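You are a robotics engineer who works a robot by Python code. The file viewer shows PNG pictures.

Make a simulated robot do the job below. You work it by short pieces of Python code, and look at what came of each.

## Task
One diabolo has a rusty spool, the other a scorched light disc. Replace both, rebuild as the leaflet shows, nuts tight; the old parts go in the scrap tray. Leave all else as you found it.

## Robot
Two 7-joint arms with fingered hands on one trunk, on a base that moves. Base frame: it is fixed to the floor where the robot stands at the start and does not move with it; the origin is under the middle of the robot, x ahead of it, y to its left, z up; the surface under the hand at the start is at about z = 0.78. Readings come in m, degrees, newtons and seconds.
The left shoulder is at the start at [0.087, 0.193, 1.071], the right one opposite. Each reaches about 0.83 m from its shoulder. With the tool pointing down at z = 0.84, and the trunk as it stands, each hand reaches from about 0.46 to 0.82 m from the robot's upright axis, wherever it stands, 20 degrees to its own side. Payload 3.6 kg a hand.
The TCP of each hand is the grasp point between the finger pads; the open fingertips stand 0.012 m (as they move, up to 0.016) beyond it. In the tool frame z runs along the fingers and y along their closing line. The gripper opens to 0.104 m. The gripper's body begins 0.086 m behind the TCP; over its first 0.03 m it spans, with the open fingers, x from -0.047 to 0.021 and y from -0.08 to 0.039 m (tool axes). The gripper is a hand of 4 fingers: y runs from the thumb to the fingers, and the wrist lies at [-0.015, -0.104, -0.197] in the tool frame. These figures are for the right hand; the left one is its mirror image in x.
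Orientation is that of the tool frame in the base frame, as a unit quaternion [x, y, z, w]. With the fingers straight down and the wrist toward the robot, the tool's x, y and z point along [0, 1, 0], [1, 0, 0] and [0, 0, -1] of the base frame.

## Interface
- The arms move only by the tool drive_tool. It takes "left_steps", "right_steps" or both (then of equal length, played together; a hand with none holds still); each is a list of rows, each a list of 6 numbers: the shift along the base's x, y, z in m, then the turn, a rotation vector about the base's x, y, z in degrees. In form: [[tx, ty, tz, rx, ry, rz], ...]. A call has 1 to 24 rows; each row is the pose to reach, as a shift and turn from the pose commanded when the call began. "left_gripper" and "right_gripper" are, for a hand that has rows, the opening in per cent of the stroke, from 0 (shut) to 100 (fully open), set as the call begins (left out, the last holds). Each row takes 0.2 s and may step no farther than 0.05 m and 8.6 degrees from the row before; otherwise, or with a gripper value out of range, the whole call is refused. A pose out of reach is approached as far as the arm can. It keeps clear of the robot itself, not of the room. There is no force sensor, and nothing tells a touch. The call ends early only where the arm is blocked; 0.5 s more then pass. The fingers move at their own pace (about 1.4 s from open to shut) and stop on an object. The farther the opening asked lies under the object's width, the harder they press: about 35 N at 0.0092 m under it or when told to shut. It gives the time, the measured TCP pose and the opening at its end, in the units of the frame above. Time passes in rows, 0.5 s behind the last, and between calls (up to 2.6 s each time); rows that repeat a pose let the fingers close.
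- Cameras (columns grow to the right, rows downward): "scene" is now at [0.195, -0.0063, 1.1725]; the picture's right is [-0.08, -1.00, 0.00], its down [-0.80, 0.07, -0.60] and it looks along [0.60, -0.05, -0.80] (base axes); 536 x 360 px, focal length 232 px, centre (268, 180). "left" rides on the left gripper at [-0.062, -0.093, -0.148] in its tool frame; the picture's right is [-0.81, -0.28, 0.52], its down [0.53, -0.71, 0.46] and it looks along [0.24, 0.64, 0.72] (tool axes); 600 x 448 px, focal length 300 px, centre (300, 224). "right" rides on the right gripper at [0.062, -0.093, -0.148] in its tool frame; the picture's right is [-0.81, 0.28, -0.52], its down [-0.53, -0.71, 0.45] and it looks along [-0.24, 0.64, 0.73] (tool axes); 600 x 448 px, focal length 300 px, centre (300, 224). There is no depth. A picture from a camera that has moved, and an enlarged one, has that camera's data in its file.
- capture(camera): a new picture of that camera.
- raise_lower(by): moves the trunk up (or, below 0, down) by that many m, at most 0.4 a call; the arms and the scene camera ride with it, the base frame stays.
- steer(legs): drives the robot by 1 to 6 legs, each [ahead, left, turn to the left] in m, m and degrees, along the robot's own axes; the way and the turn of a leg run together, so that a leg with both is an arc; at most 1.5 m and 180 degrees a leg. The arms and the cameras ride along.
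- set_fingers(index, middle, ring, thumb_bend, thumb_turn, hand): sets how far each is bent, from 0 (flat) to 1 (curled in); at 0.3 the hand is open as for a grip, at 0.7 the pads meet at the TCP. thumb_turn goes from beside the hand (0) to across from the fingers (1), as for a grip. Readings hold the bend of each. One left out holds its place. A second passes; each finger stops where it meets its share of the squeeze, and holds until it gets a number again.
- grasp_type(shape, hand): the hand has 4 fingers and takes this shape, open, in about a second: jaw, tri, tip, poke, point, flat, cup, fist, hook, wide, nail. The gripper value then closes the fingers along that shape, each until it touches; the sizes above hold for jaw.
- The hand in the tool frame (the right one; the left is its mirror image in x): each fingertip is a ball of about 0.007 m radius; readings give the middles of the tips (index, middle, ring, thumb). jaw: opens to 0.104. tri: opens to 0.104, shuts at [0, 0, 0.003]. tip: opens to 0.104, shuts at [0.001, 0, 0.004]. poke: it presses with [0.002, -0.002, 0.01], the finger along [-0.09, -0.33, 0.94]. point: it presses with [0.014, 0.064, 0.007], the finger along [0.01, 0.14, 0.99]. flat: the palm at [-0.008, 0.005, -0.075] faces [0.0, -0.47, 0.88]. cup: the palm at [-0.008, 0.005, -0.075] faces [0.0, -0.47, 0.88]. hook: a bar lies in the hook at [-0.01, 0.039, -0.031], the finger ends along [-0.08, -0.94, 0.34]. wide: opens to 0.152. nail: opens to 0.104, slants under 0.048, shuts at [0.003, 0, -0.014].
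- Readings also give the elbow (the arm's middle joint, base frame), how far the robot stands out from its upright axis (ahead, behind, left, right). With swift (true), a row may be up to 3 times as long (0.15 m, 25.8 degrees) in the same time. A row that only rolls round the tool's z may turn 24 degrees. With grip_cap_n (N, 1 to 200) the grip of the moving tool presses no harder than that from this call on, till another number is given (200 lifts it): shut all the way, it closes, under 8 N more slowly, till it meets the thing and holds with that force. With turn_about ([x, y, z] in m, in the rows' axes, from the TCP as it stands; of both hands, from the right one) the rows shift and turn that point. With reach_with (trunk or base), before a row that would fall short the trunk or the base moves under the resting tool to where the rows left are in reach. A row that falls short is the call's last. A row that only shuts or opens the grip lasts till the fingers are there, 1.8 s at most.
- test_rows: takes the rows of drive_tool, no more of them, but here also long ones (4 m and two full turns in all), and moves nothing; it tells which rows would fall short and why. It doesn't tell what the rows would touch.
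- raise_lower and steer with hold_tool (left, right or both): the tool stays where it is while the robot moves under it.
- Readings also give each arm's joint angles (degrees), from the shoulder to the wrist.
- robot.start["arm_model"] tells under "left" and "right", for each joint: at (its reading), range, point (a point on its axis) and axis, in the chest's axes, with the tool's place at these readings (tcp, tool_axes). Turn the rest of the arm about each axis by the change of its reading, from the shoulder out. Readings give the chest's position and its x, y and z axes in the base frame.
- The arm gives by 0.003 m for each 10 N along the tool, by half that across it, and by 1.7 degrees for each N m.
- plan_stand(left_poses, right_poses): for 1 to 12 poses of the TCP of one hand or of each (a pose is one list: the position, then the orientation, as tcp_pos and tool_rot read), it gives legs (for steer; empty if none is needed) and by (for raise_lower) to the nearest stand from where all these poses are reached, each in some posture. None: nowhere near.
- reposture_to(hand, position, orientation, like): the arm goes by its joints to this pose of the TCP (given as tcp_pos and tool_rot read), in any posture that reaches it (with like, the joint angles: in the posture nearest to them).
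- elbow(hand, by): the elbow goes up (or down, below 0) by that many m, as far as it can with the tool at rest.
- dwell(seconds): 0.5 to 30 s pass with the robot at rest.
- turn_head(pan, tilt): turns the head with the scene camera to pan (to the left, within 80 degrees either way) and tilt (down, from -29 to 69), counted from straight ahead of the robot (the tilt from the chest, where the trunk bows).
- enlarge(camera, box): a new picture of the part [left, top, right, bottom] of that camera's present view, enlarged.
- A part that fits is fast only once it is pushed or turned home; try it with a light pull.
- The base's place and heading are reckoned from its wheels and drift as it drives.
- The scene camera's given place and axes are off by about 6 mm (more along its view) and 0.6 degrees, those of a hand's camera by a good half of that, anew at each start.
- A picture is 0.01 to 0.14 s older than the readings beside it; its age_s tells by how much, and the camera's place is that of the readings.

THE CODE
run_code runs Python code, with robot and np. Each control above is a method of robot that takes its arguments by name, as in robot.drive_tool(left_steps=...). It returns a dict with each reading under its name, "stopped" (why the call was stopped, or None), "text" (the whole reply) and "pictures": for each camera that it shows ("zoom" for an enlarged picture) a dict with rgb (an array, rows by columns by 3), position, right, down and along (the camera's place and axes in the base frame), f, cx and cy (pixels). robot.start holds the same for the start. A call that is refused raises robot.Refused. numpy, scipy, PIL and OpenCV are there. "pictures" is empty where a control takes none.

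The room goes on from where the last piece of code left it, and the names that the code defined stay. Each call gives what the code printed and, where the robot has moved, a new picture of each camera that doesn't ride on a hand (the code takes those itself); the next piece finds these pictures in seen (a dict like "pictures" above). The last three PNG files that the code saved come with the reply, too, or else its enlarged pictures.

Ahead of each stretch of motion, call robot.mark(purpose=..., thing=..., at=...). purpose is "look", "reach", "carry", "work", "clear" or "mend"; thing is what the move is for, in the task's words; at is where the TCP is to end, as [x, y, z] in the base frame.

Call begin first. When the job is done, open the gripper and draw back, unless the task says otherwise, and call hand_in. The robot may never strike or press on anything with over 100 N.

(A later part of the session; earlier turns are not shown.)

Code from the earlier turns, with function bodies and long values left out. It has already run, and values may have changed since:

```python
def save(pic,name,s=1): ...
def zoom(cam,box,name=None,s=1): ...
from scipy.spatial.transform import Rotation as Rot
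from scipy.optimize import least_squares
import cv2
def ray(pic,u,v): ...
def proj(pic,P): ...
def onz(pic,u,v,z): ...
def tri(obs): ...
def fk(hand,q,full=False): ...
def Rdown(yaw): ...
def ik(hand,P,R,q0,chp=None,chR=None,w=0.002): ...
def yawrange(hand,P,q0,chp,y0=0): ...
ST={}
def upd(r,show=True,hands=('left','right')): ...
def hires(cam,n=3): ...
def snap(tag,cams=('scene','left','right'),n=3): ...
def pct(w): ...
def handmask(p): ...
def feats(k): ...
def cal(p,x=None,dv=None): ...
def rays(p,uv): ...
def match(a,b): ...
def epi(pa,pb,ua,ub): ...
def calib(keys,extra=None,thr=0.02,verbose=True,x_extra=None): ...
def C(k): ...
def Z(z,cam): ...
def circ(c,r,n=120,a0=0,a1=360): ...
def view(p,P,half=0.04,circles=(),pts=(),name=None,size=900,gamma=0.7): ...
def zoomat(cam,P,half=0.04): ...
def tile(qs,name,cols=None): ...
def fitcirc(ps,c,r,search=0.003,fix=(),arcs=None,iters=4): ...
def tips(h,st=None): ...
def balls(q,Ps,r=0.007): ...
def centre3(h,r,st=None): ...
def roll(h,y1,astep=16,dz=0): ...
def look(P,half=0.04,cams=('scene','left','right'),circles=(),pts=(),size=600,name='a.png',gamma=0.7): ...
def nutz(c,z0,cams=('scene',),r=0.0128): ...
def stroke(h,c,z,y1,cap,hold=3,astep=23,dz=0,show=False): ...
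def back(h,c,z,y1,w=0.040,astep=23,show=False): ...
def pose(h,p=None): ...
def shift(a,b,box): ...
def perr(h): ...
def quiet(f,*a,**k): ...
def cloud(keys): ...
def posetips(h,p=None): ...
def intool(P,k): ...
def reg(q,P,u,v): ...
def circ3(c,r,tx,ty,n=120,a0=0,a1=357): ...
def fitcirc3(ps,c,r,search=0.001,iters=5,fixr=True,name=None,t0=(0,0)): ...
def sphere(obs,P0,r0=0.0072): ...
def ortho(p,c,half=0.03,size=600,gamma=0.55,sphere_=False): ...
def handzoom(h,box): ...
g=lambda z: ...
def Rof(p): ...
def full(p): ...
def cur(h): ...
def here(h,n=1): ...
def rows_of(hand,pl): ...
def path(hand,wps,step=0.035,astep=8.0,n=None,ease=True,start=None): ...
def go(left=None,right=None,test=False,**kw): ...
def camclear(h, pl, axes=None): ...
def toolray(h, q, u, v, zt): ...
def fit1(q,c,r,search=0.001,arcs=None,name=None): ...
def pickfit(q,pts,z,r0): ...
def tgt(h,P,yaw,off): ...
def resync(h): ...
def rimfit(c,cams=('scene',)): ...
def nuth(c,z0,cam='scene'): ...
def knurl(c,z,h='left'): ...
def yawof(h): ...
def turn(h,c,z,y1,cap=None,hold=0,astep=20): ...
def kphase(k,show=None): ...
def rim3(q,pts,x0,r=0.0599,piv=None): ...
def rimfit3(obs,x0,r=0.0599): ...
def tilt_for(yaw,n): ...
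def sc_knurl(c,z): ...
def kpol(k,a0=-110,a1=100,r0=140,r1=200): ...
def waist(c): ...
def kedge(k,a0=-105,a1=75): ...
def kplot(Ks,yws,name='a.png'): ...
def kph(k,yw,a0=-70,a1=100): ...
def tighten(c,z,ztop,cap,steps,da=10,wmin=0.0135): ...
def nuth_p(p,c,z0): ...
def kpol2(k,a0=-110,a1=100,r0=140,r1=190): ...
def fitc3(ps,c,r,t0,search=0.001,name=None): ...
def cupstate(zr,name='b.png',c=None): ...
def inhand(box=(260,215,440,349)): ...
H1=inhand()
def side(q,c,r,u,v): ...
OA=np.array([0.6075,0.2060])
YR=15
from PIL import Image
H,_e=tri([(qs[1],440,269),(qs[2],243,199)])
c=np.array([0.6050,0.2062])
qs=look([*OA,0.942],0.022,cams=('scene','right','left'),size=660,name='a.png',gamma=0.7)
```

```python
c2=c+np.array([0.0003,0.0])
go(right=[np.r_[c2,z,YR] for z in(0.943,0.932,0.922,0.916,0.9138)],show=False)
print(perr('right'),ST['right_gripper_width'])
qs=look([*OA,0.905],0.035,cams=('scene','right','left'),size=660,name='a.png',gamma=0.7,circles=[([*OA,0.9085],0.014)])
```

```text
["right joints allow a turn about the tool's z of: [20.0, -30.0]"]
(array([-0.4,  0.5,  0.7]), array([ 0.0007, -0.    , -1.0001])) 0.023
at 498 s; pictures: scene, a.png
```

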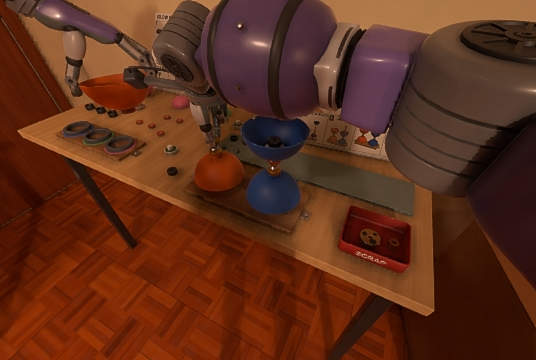

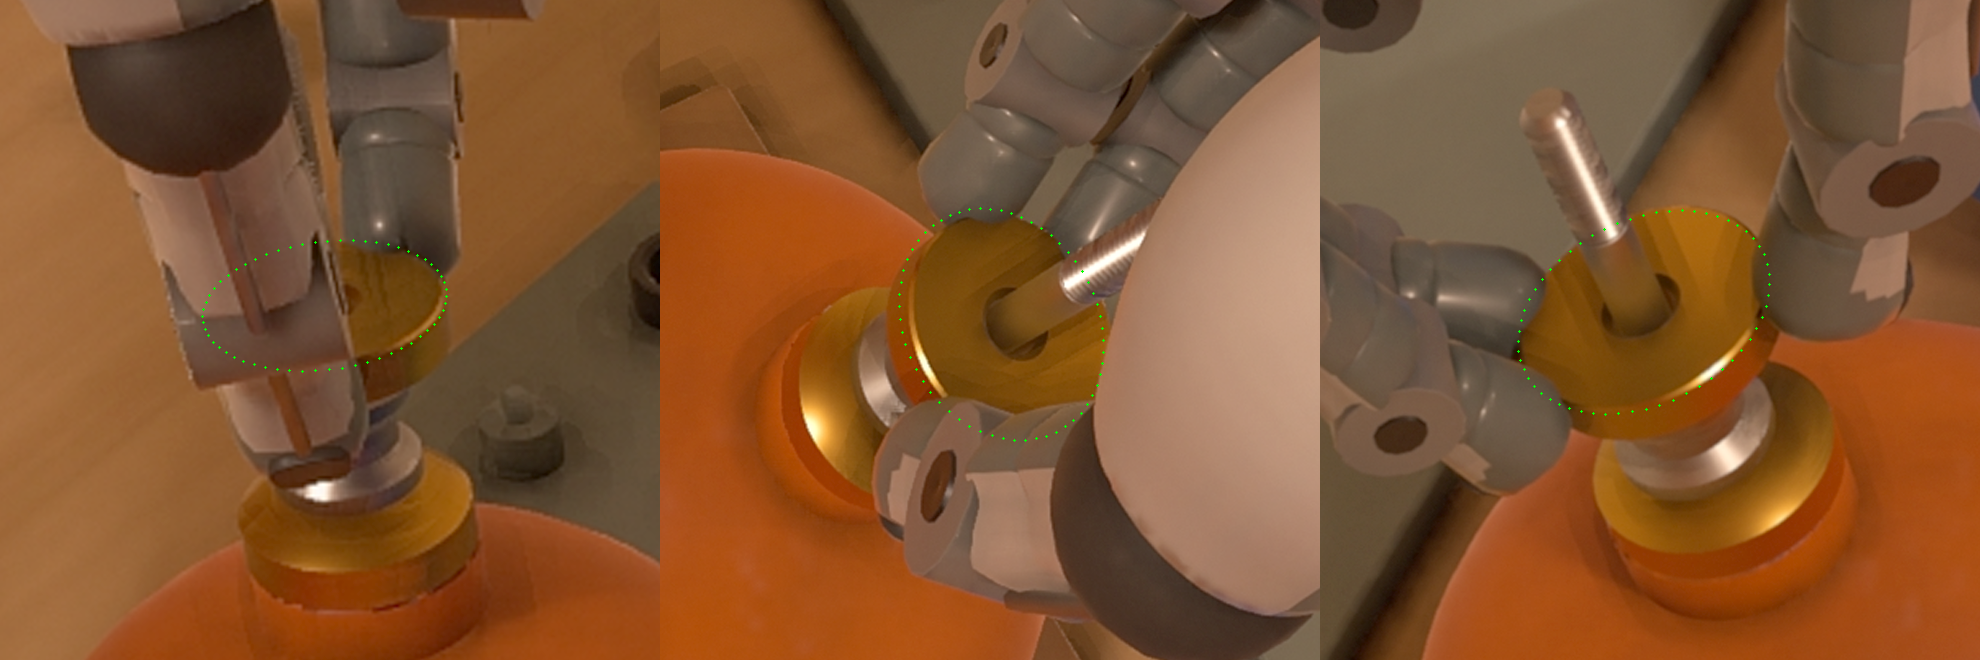

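```python
robot.mark(purpose='clear',thing='upper brass cone',at=[0.60,-0.19,1.0])
c3=np.array([0.6056,0.2060])
pl=[np.r_[c2,0.9135,YR]]*2+[np.r_[c3,z,YR] for z in(0.921,0.945,0.975)]
pl+=path('right',[((0.622,0.185,1.002),YR),((0.645,0.08,1.02),12),((0.63,-0.06,1.015),5),((0.60,-0.19,1.0),0)],step=0.045,start=pl[-1],ease=False)
pl.insert(-1,(pl[-1]*0.7+pl[-2]*0.3))
print(len(pl))
go(right=pl,rg=pct(0.040))
qs=look([*OA,0.915],0.04,cams=('scene','left'),size=800,name='a.png',gamma=0.7,circles=[([*OA,0.9085],0.014),([*OA,0.944],0.003)])
REF_bolt2=qs
H6=inhand();Image.fromarray(np.hstack([H1['rgb'],H6['rgb']])).save('b.png')
```

```text
16
right t 502.9 pos [0.5993, -0.1917, 0.9995] yaw 0.2 z [-0.     0.003 -1.   ] w 0.0392 
  bend [0.54, 0.55, 0.95, 0.55, 1.0] tips [[0.0094, 0.0266, 0.0042], [-0.0083, 0.027, 0.0038], [-0.0253, -0.0066, -0.056], [-0.0009, -0.0276, 0.0028]] 
  q [137.7, 49.8, -85.9, 100.8, -107.3, 79.2, -128.1]
   right err mm [-0.7 -1.7 -0.5]
["right joints allow a turn about the tool's z of: [120.0, -30.0]"]
at 503 s; pictures: scene, a.png, b.png
```

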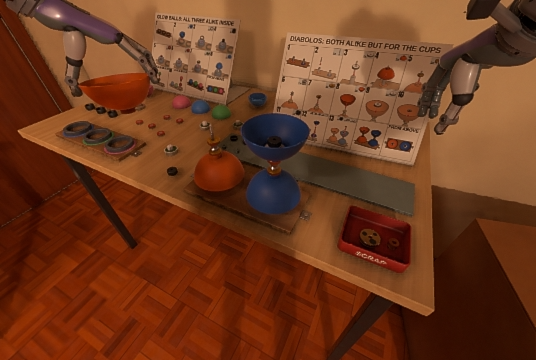

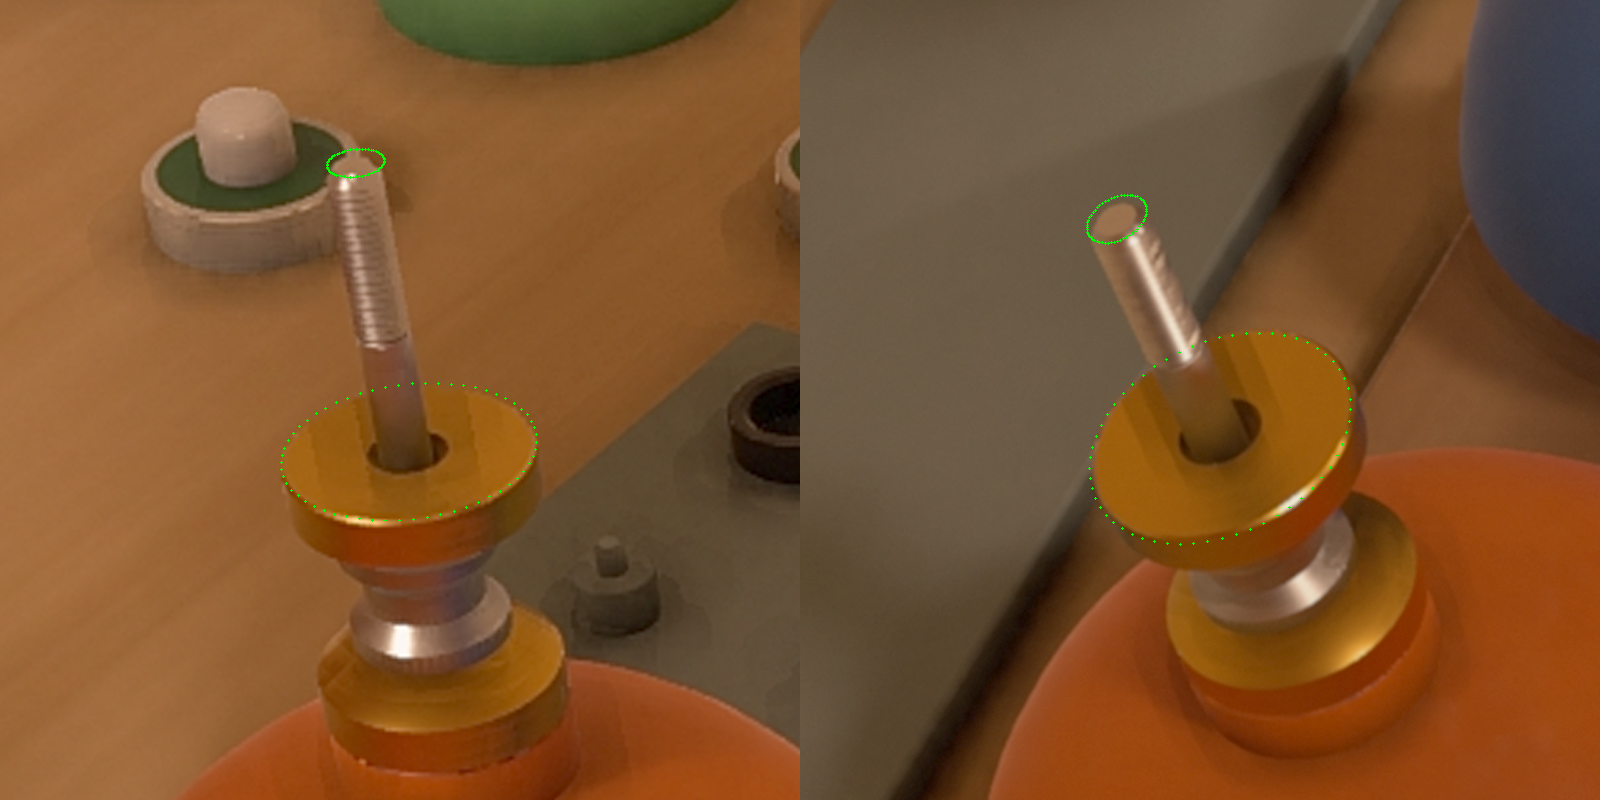

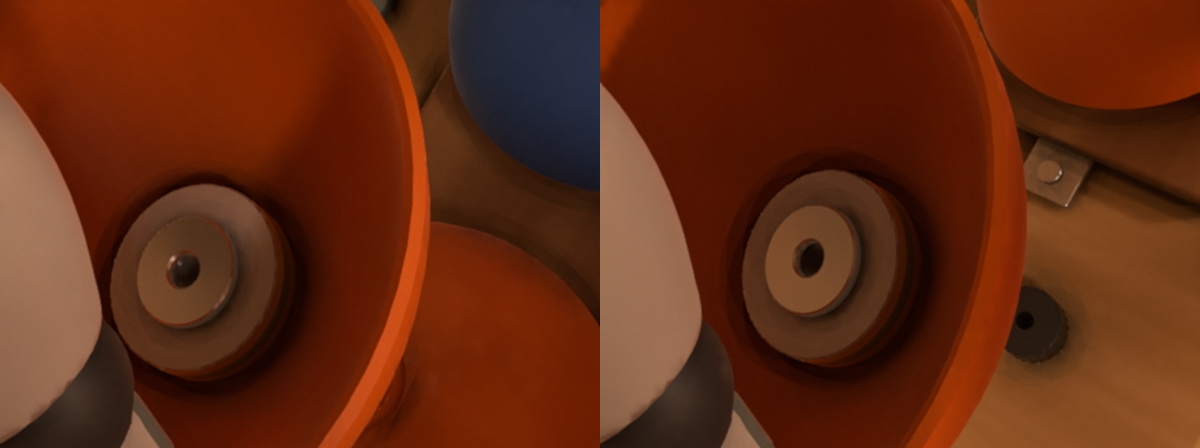

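```python
Pl,Rl=pose('left');print(Pl,Rl,ST['left_fingertips'],ST['left_gripper_width'])
Cc=np.array([0.605,0.379,1.0276])
qs=look(Cc-[0,0,0.025],0.085,cams=('scene','left'),size=950,name='a.png',gamma=0.6,circles=[(Cc,0.0599)])
```

```text
[0.6014 0.3758 1.0144] [[ 0.7655  0.6434  0.0035]
 [ 0.6434 -0.7655  0.0021]
 [ 0.0041  0.0007 -1.    ]] [[-0.0058, 0.0652, -0.0022], [0.0107, 0.0651, -0.0005], [0.027, 0.0623, -0.0006], [0.0002, -0.0661, -0.0023]] 0.1211
at 503 s; pictures: a.png
```

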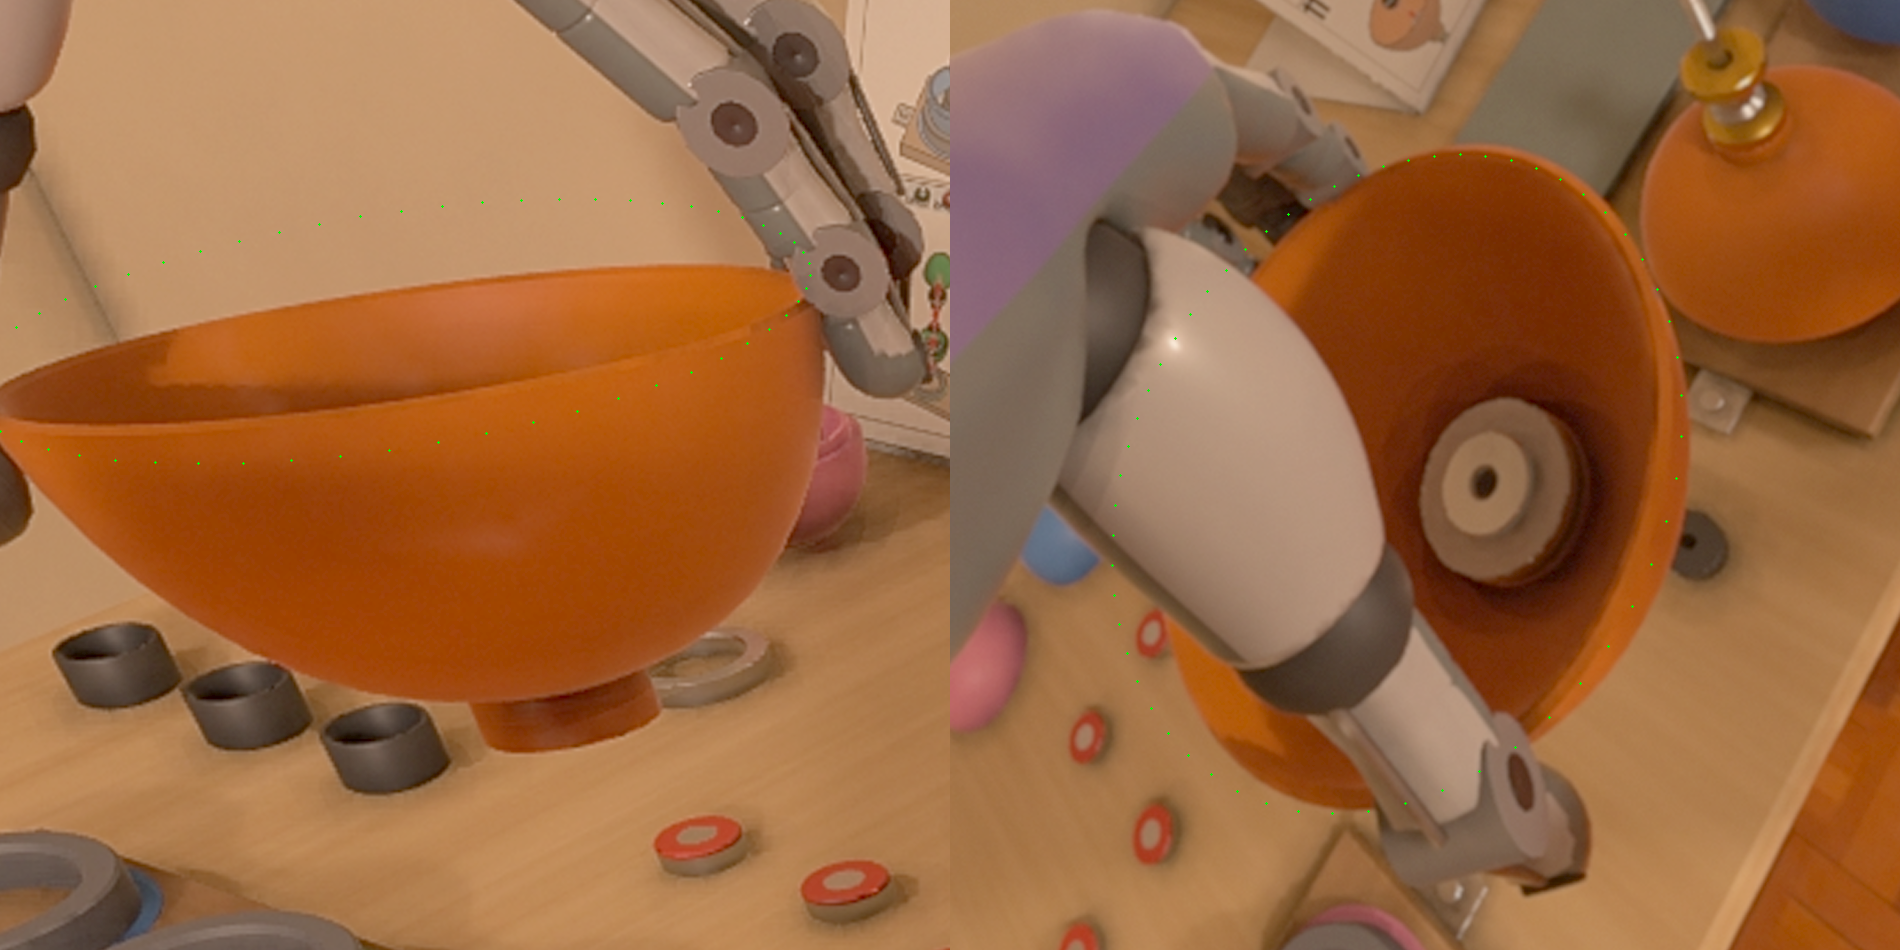

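```python
obs=[(qs[0],[(100,352),(200,323),(300,302),(400,286),(500,273),(600,266),(700,264),(780,270),(100,433),(200,430),(300,420),(400,407),(500,391),(600,369),(700,343),(780,313)]),
(qs[1],[(305,270),(360,208),(450,158),(520,146),(600,164),(225,660),(270,745),(340,796),(400,807)])]
def rimfit4(obs,x0,r=0.0599):
    def f(x):
        C=circ3(x[:3],r,x[3],x[4],1440,0,359.75);out=[]
        for q,pts in obs:
            uv=proj(q,C);sc=q['f']/np.linalg.norm(x[:3]-q['position'])
            t=np.roll(uv,-1,0)-np.roll(uv,1,0);t/=np.linalg.norm(t,axis=1)[:,None]
            for p in pts:
                i=np.argmin(np.linalg.norm(uv-p,axis=1));d=np.array(p)-uv[i];out.append((d[0]*t[i,1]-d[1]*t[i,0])/sc*1e3)
        return np.array(out)
    s=least_squares(f,x0,x_scale=[.001]*3+[.01]*2,loss='soft_l1',f_scale=0.3);return s.x,s.fun.round(1)
x,res=rimfit4(obs,np.r_[Cc,-0.08,0.08]);print(x[:3],np.degrees(x[3:]),res)
n=Rot.from_rotvec([x[3],x[4],0]).apply([0,0,1]);print('n',n,'in tool',Rl.T@n,'rim in tool',Rl.T@(x[:3]-Pl))
hub=x[:3]-0.0621*n;wash=x[:3]-(0.9706-0.933)*n
print('hub',hub,'wash',wash)
ims=[]
for q in qs:
    im=q['rgb'].copy()
    for cc,r in((x[:3],0.0599),(hub,0.014),(wash,0.01),(wash,0.0033)):
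        for u,v in proj(q,circ3(cc,r,x[3],x[4],90)): cv2.circle(im,(int(u),int(v)),1,(0,255,0),-1)
    ims.append(im)
Image.fromarray(np.hstack(ims)).save('a.png')
```

```text
[0.6047 0.3781 1.0247] [-4.7928  6.6806] [ 0.5 -0.2 -0.3 -0.2 -0.2  0.3  0.7  1.   0.1 -0.1 -0.  -0.1 -0.2  0.1  0.2  0.5  0.1 -0.5  0.   0.2  0.1  0.1 -0.1  0.   0.4]
n [0.1162 0.0834 0.9897] in tool [ 0.1466  0.0117 -0.9892] rim in tool [ 0.0041  0.0004 -0.0102]
hub [0.5975 0.3729 0.9632] wash [0.6004 0.375  0.9875]
at 503 s; pictures: a.png
```

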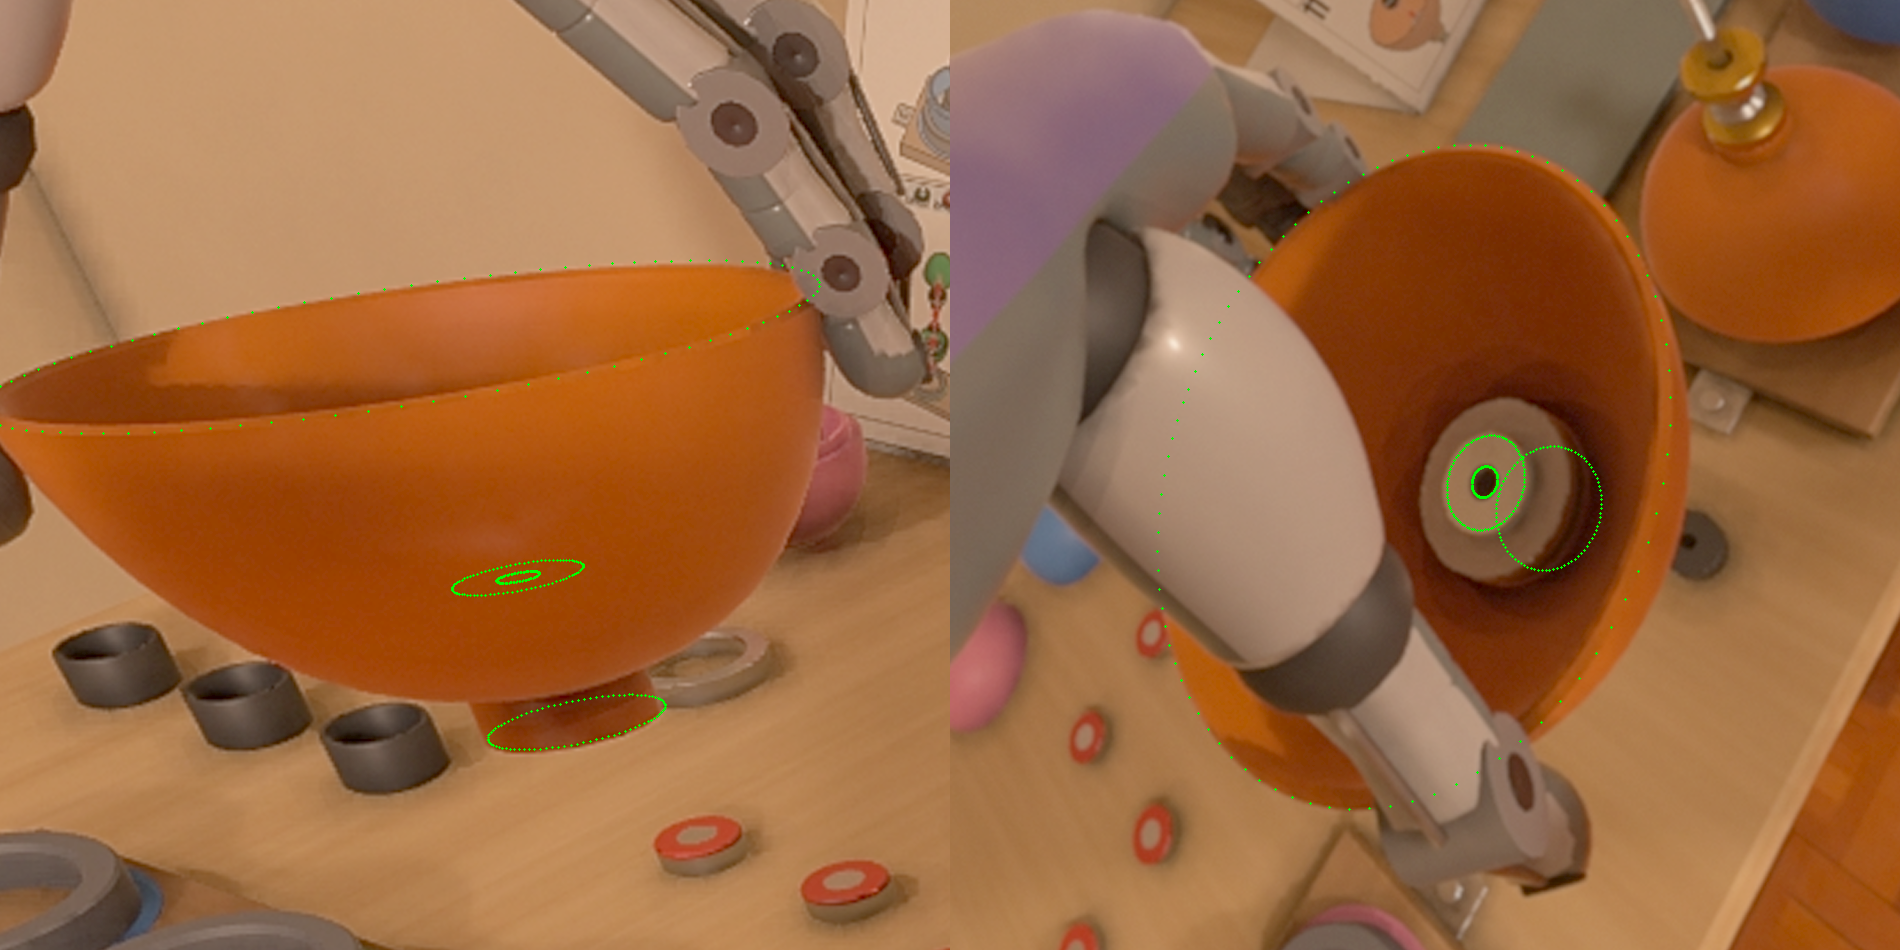

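```python
n_t=Rl.T@n;rim_t=Rl.T@(x[:3]-Pl)
def cuppose(n_t,rim_t,xy,zhub,yaw=-50):
    ty=np.degrees(np.arctan2(n_t[0],-n_t[2]));tx=-np.degrees(np.arcsin(n_t[1]))
    R=Rof(np.r_[0,0,0,yaw,tx,ty])
    return np.r_[np.r_[xy,zhub+0.0621]-R@rim_t,yaw,tx,ty],R@n_t
BT=np.array([0.6075,0.2060])
pe,chk=cuppose(n_t,rim_t,BT,0.953);print(pe,chk)
p1=pe.copy();p1[1]+=0.012;p1[2]=1.016
p2=pe.copy();p2[1]+=0.002;p2[2]+=0.004
pe[1]+=0.0008
pl=path('left',[(p1[:3],*p1[3:])],step=0.032)+[p2,pe]
print(len(pl));go(left=pl,test=True)
pf=cuppose(n_t,rim_t,BT,0.9085)[0];go(left=pl+[(pe+pf)/2,pf],test=True)
```

```text
[  0.6054   0.2046   1.0044 -50.      -0.67     8.4324] [-0.  0.  1.]
8
every row is in reach
left fingertips at the last pose, as now bent (base frame): [[0.642, 0.15, 1.007], [0.656, 0.161, 1.008], [0.666, 0.173, 1.011], [0.563, 0.254, 1.006]]
every row is in reach
left fingertips at the last pose, as now bent (base frame): [[0.642, 0.149, 0.963], [0.656, 0.16, 0.963], [0.666, 0.173, 0.966], [0.563, 0.253, 0.962]]
at 503 s; pictures: scene
```

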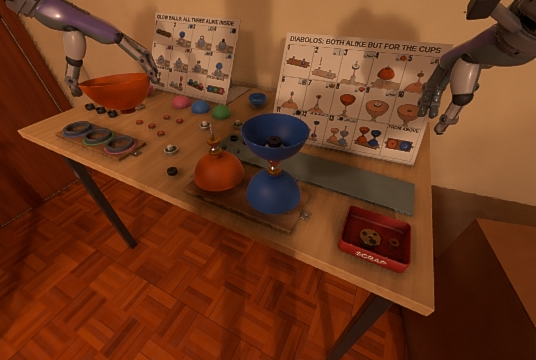

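```python
robot.mark(purpose='carry',thing='upper orange cup with light disc and washer',at=[float(v) for v in pf[:3]])
go(left=pl)
def cupfit(name='a.png',x0=None,zoomhub=True):
    Pl,Rl=pose('left')
    n0=Rl@n_t;c0=Pl+Rl@rim_t
    qs=look(c0-[0,0,0.022],0.085,cams=('scene','left'),size=950,name=name,gamma=0.6)
    return qs,Pl,Rl,np.r_[c0,-np.arcsin(n0[1]),np.arctan2(n0[0],n0[2])]
def cupdraw(qs,x,name='a.png'):
    n=Rot.from_rotvec([x[3],x[4],0]).apply([0,0,1]);hub=x[:3]-0.0621*n;wash=x[:3]-(0.9706-0.933)*n
    ims=[]
    for k,q in enumerate(qs):
        im=q['rgb'].copy()
        for cc,r in(((x[:3],0.0599),(hub,0.014)) if q['cam']=='scene' else ((x[:3],0.0599),(wash,0.0105),(wash,0.0033))):
            for u,v in proj(q,circ3(cc,r,x[3],x[4],72 if r>0.01 else 16,0,355 if r>0.01 else 337.5)): cv2.circle(im,(int(u),int(v)),1,(0,255,0),-1)
        ims.append(im)
    Image.fromarray(np.hstack(ims)).save(name)
    print('rim',x[:3],'tilt',np.degrees(x[3:5]).round(1),'hub',hub,'wash',wash)
    return n,hub,wash
qs,Pl,Rl,x0=cupfit();cupdraw(qs,x0)
H7=inhand();Image.fromarray(np.hstack([H6['rgb'],H7['rgb']])).save('b.png')
```

```text
left t 505.0 pos [0.606, 0.2049, 1.0053] yaw -50.3 z [ 0.116  0.084 -0.99 ] w 0.1211 
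  bend [0.28, 0.27, 0.28, 0.08, 0.98] tips [[-0.0058, 0.0652, -0.0022], [0.0107, 0.0651, -0.0005], [0.027, 0.0623, -0.0006], [0.0002, -0.0661, -0.0023]] 
  q [145.4, 53.2, -98.7, 90.0, 104.8, -60.3, -16.4]
   left err mm [ 0.6 -0.5  0.9]
["left joints allow a turn about the tool's z of: [80.0, -190.0]"]
rim [0.6076 0.2077 1.0148] tilt [-0.1  0.1] hub [0.6075 0.2076 0.9527] wash [0.6075 0.2076 0.9772]
at 505 s; pictures: scene, a.png, b.png
```

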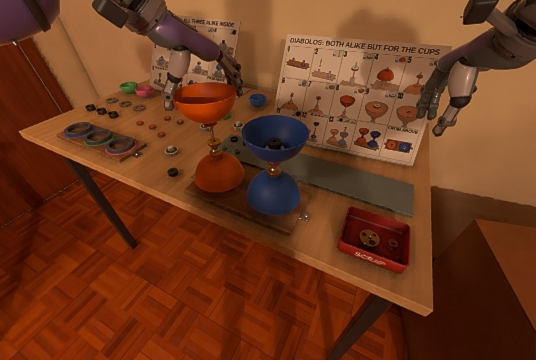

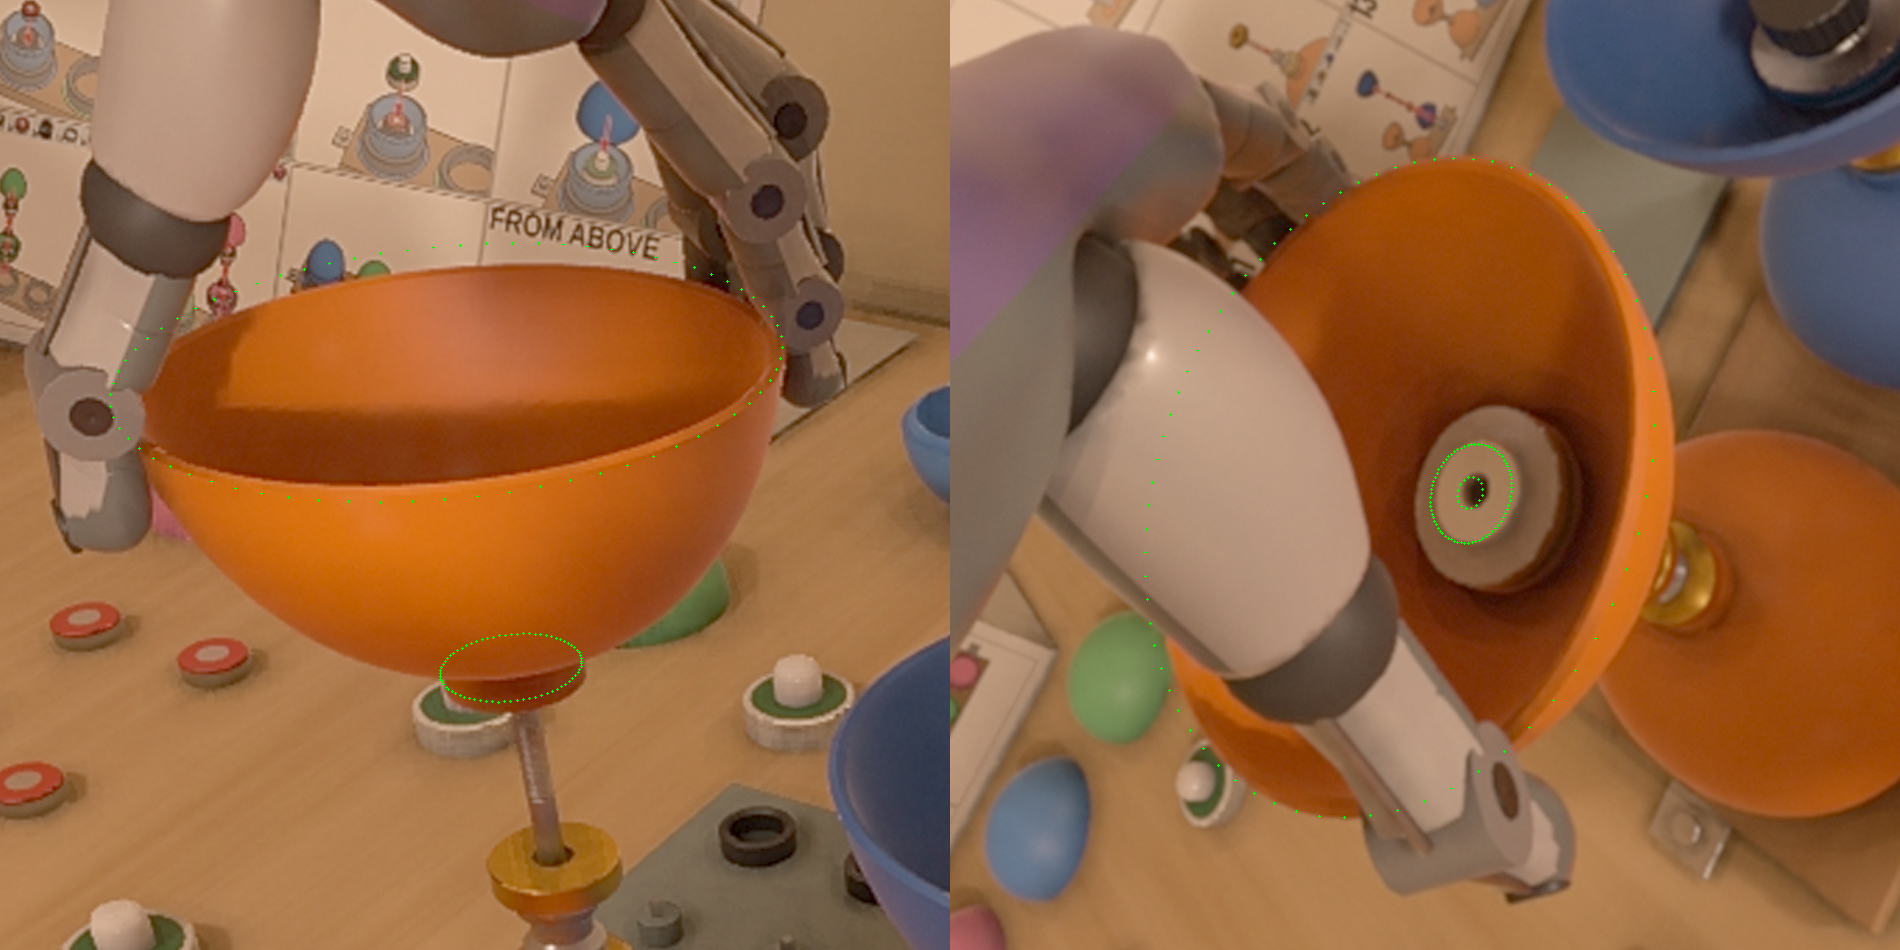

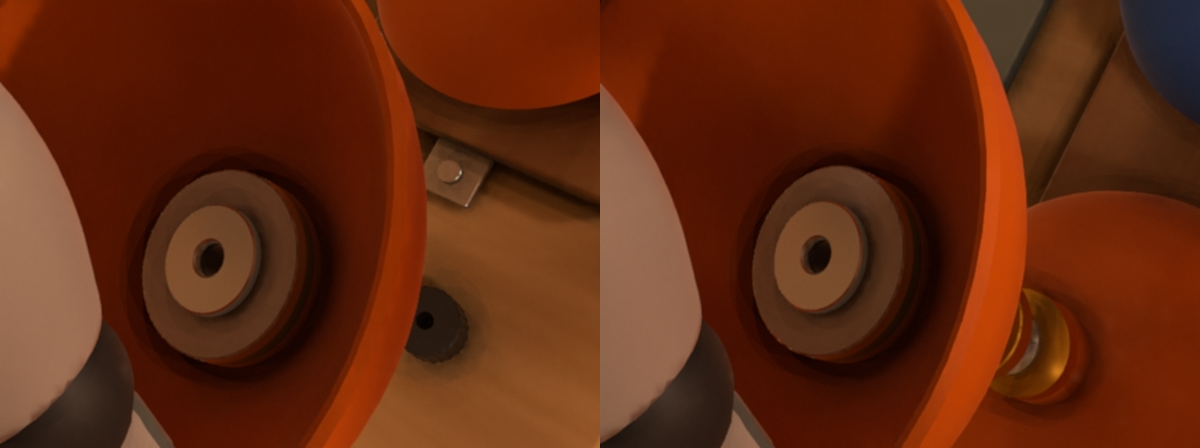

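```python
obs=[(qs[0],[(200,328),(300,291),(400,273),(500,265),(600,266),(680,277),(740,300),(200,470),(300,487),(400,489),(500,482),(600,464),(700,428),(760,387)]),
(qs[1],[(300,283),(360,222),(450,166),(510,157),(580,175),(230,672),(275,758),(340,806),(400,818)])]
x,res=rimfit4(obs,x0);print(res)
print(fitcirc3(qs,x[:3],0.0599,search=0.001,t0=x[3:5]))
n,hub,wash=cupdraw(qs,x)
print(Rl.T@n,Rl.T@(x[:3]-Pl))
z1=cal(zoomat('scene',[*BT,0.945],0.025));q1=view(z1,[*BT,0.947],0.025,size=900,gamma=0.55)
z2=cal(zoomat('left',wash,0.025));q2=view(z2,wash,0.025,size=900,gamma=0.55)
cupdraw([q1,q2],x,'b.png')
```

```text
[ 0.5 -0.2 -0.1  0.  -0.1 -0.2  0.3  0.4  0.2  0.1 -0.3 -0.5 -0.1  0.4 -0.3  0.4 -0.2 -0.   0.2  0.5  0.2 -0.  -0.2]
(array([0.6081, 0.2078, 1.0128]), array([-1.1,  2.5]), np.float64(0.0599), 0.13)
rim [0.6079 0.2077 1.0136] tilt [-1.4  2.8] hub [0.6048 0.2062 0.9516] wash [0.606  0.2068 0.9761]
[ 0.1972  0.0244 -0.9801] [ 0.0041  0.0006 -0.0091]
rim [0.6079 0.2077 1.0136] tilt [-1.4  2.8] hub [0.6048 0.2062 0.9516] wash [0.606  0.2068 0.9761]
at 505 s; pictures: a.png, b.png
```

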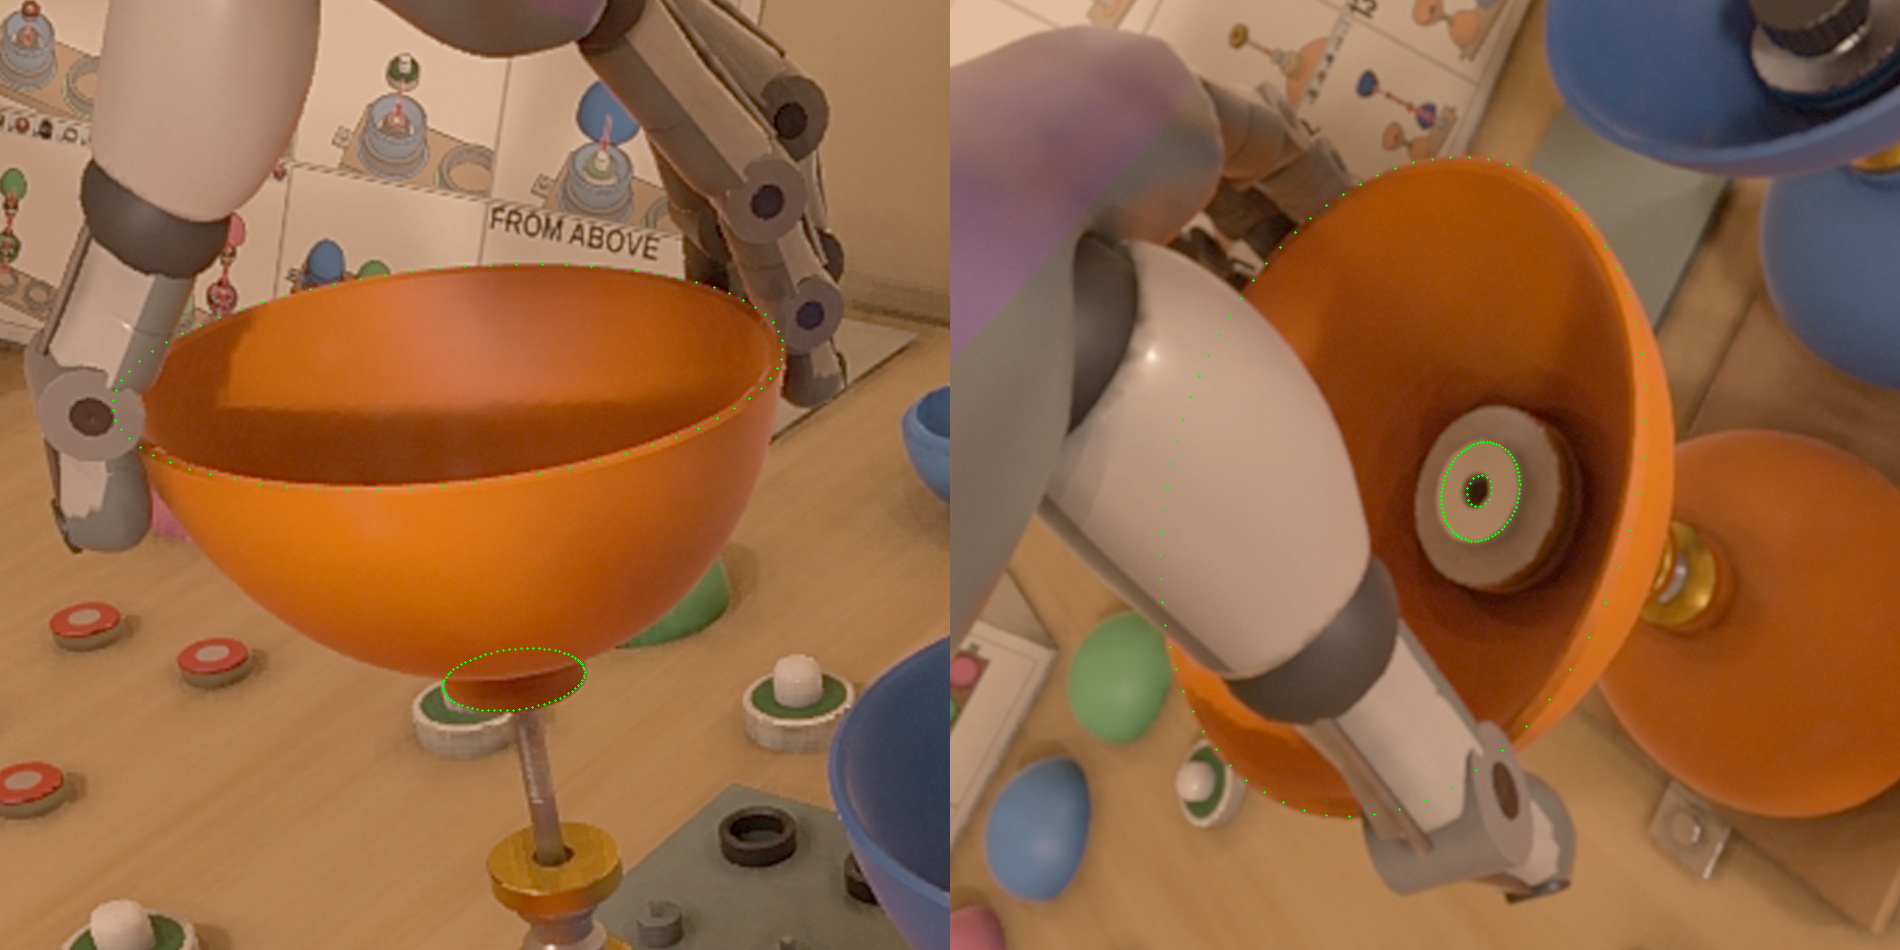

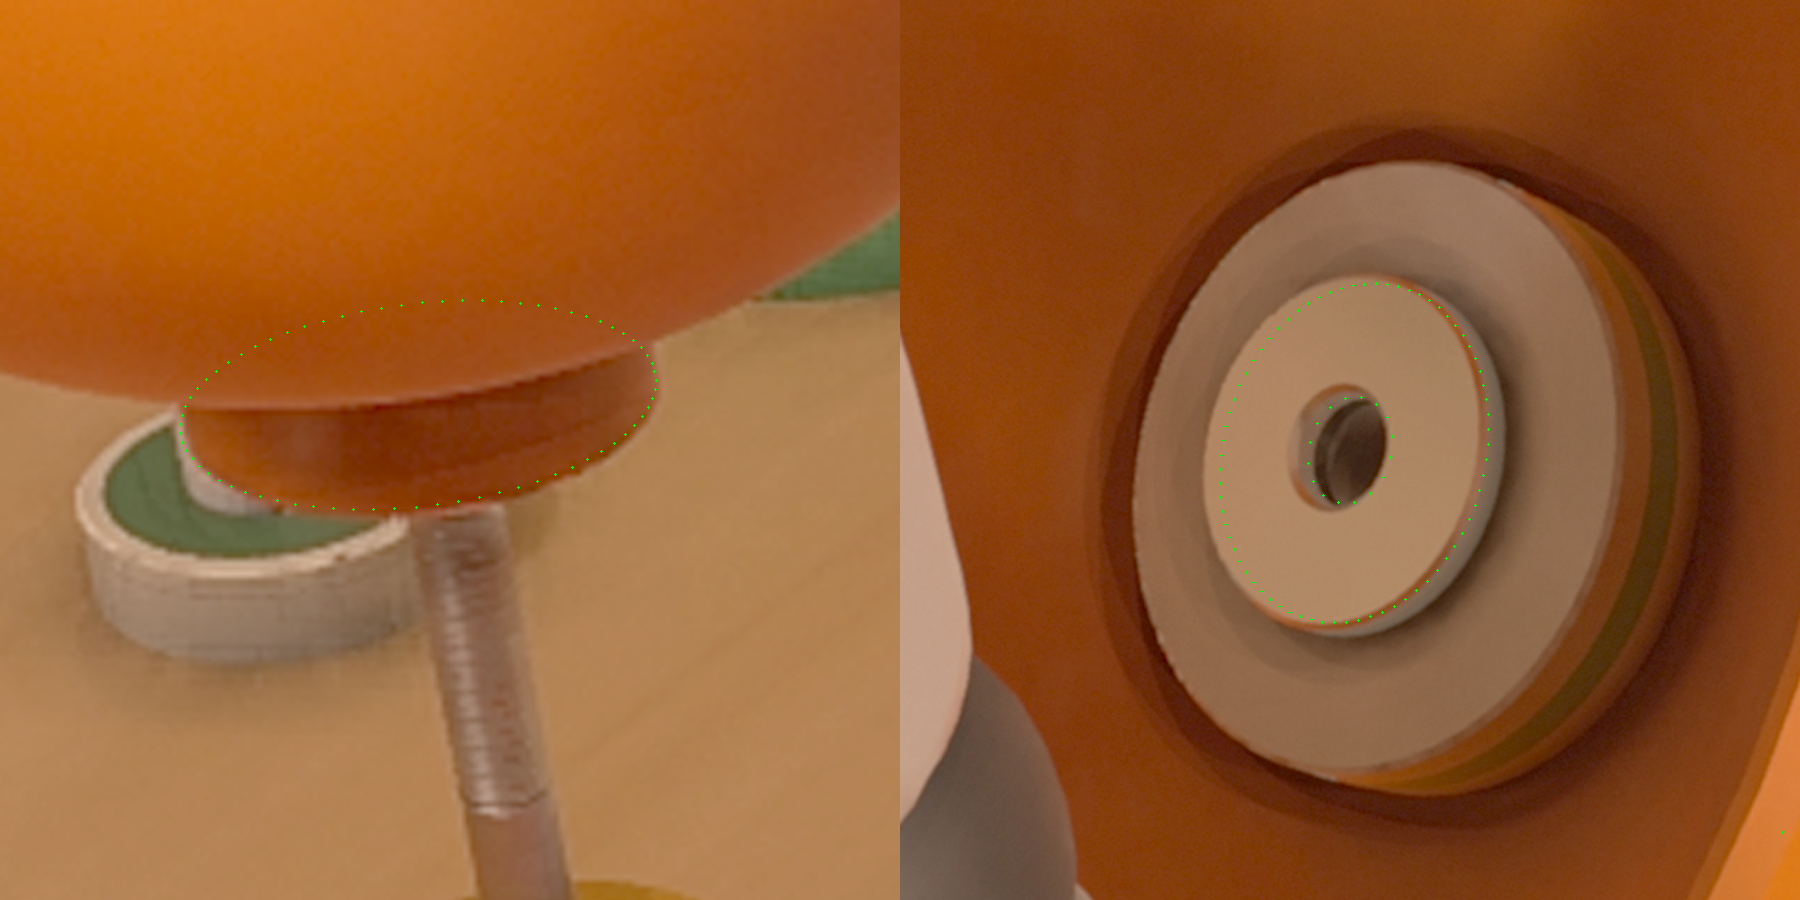

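```python
n_t=Rl.T@n;rim_t=Rl.T@(x[:3]-Pl)
p=cur('left');print(p,perr('left'))
pa=p+np.r_[0.003,-0.0003,-0.0025,0,0,0];pb=p+np.r_[0.003,-0.0003,-0.005,0,0,0]
go(left=[pa,pb],show=False);print(perr('left'),ST['left_gripper_width'])
def cupcheck():
    qs,Pl,Rl,x0=cupfit()
    c,t,r,e=fitcirc3(qs,x0[:3],0.0599,search=0.003,t0=x0[3:5],iters=7)
    x=np.r_[c,np.radians(t)];print('fit err',e)
    n,hub,wash=cupdraw(qs,x)
    print('in tool',Rl.T@n,Rl.T@(x[:3]-Pl))
    z1=cal(zoomat('scene',[*BT,hub[2]-0.005],0.03));q1=view(z1,[*BT,hub[2]-0.005],0.03,size=900,gamma=0.55)
    z2=cal(zoomat('left',wash,0.025));q2=view(z2,wash,0.025,size=900,gamma=0.55)
    cupdraw([q1,q2],x,'b.png')
    return qs,(q1,q2),Pl,Rl,x,n,hub,wash
qs,qz,Pl,Rl,x,n,hub,wash=cupcheck()
```

```text
[  0.6054   0.2054   1.0044 -50.      -0.67     8.4324] (array([ 0.1,  0.9, -0.3]), array([ 0.1182,  0.0836, -0.9895]))
["left joints allow a turn about the tool's z of: [80.0, -190.0]"]
(array([ 0.5,  0.1, -0.4]), array([ 0.117 ,  0.0835, -0.9896])) 0.1211
fit err 0.17
rim [0.6129 0.2071 1.0087] tilt [-1.7  3.7] hub [0.6089 0.2053 0.9468] wash [0.6105 0.206  0.9712]
in tool [ 0.2108  0.0295 -0.9771] [ 0.0056  0.0012 -0.009 ]
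rim [0.6129 0.2071 1.0087] tilt [-1.7  3.7] hub [0.6089 0.2053 0.9468] wash [0.6105 0.206  0.9712]
at 506 s; pictures: scene, a.png, b.png
```

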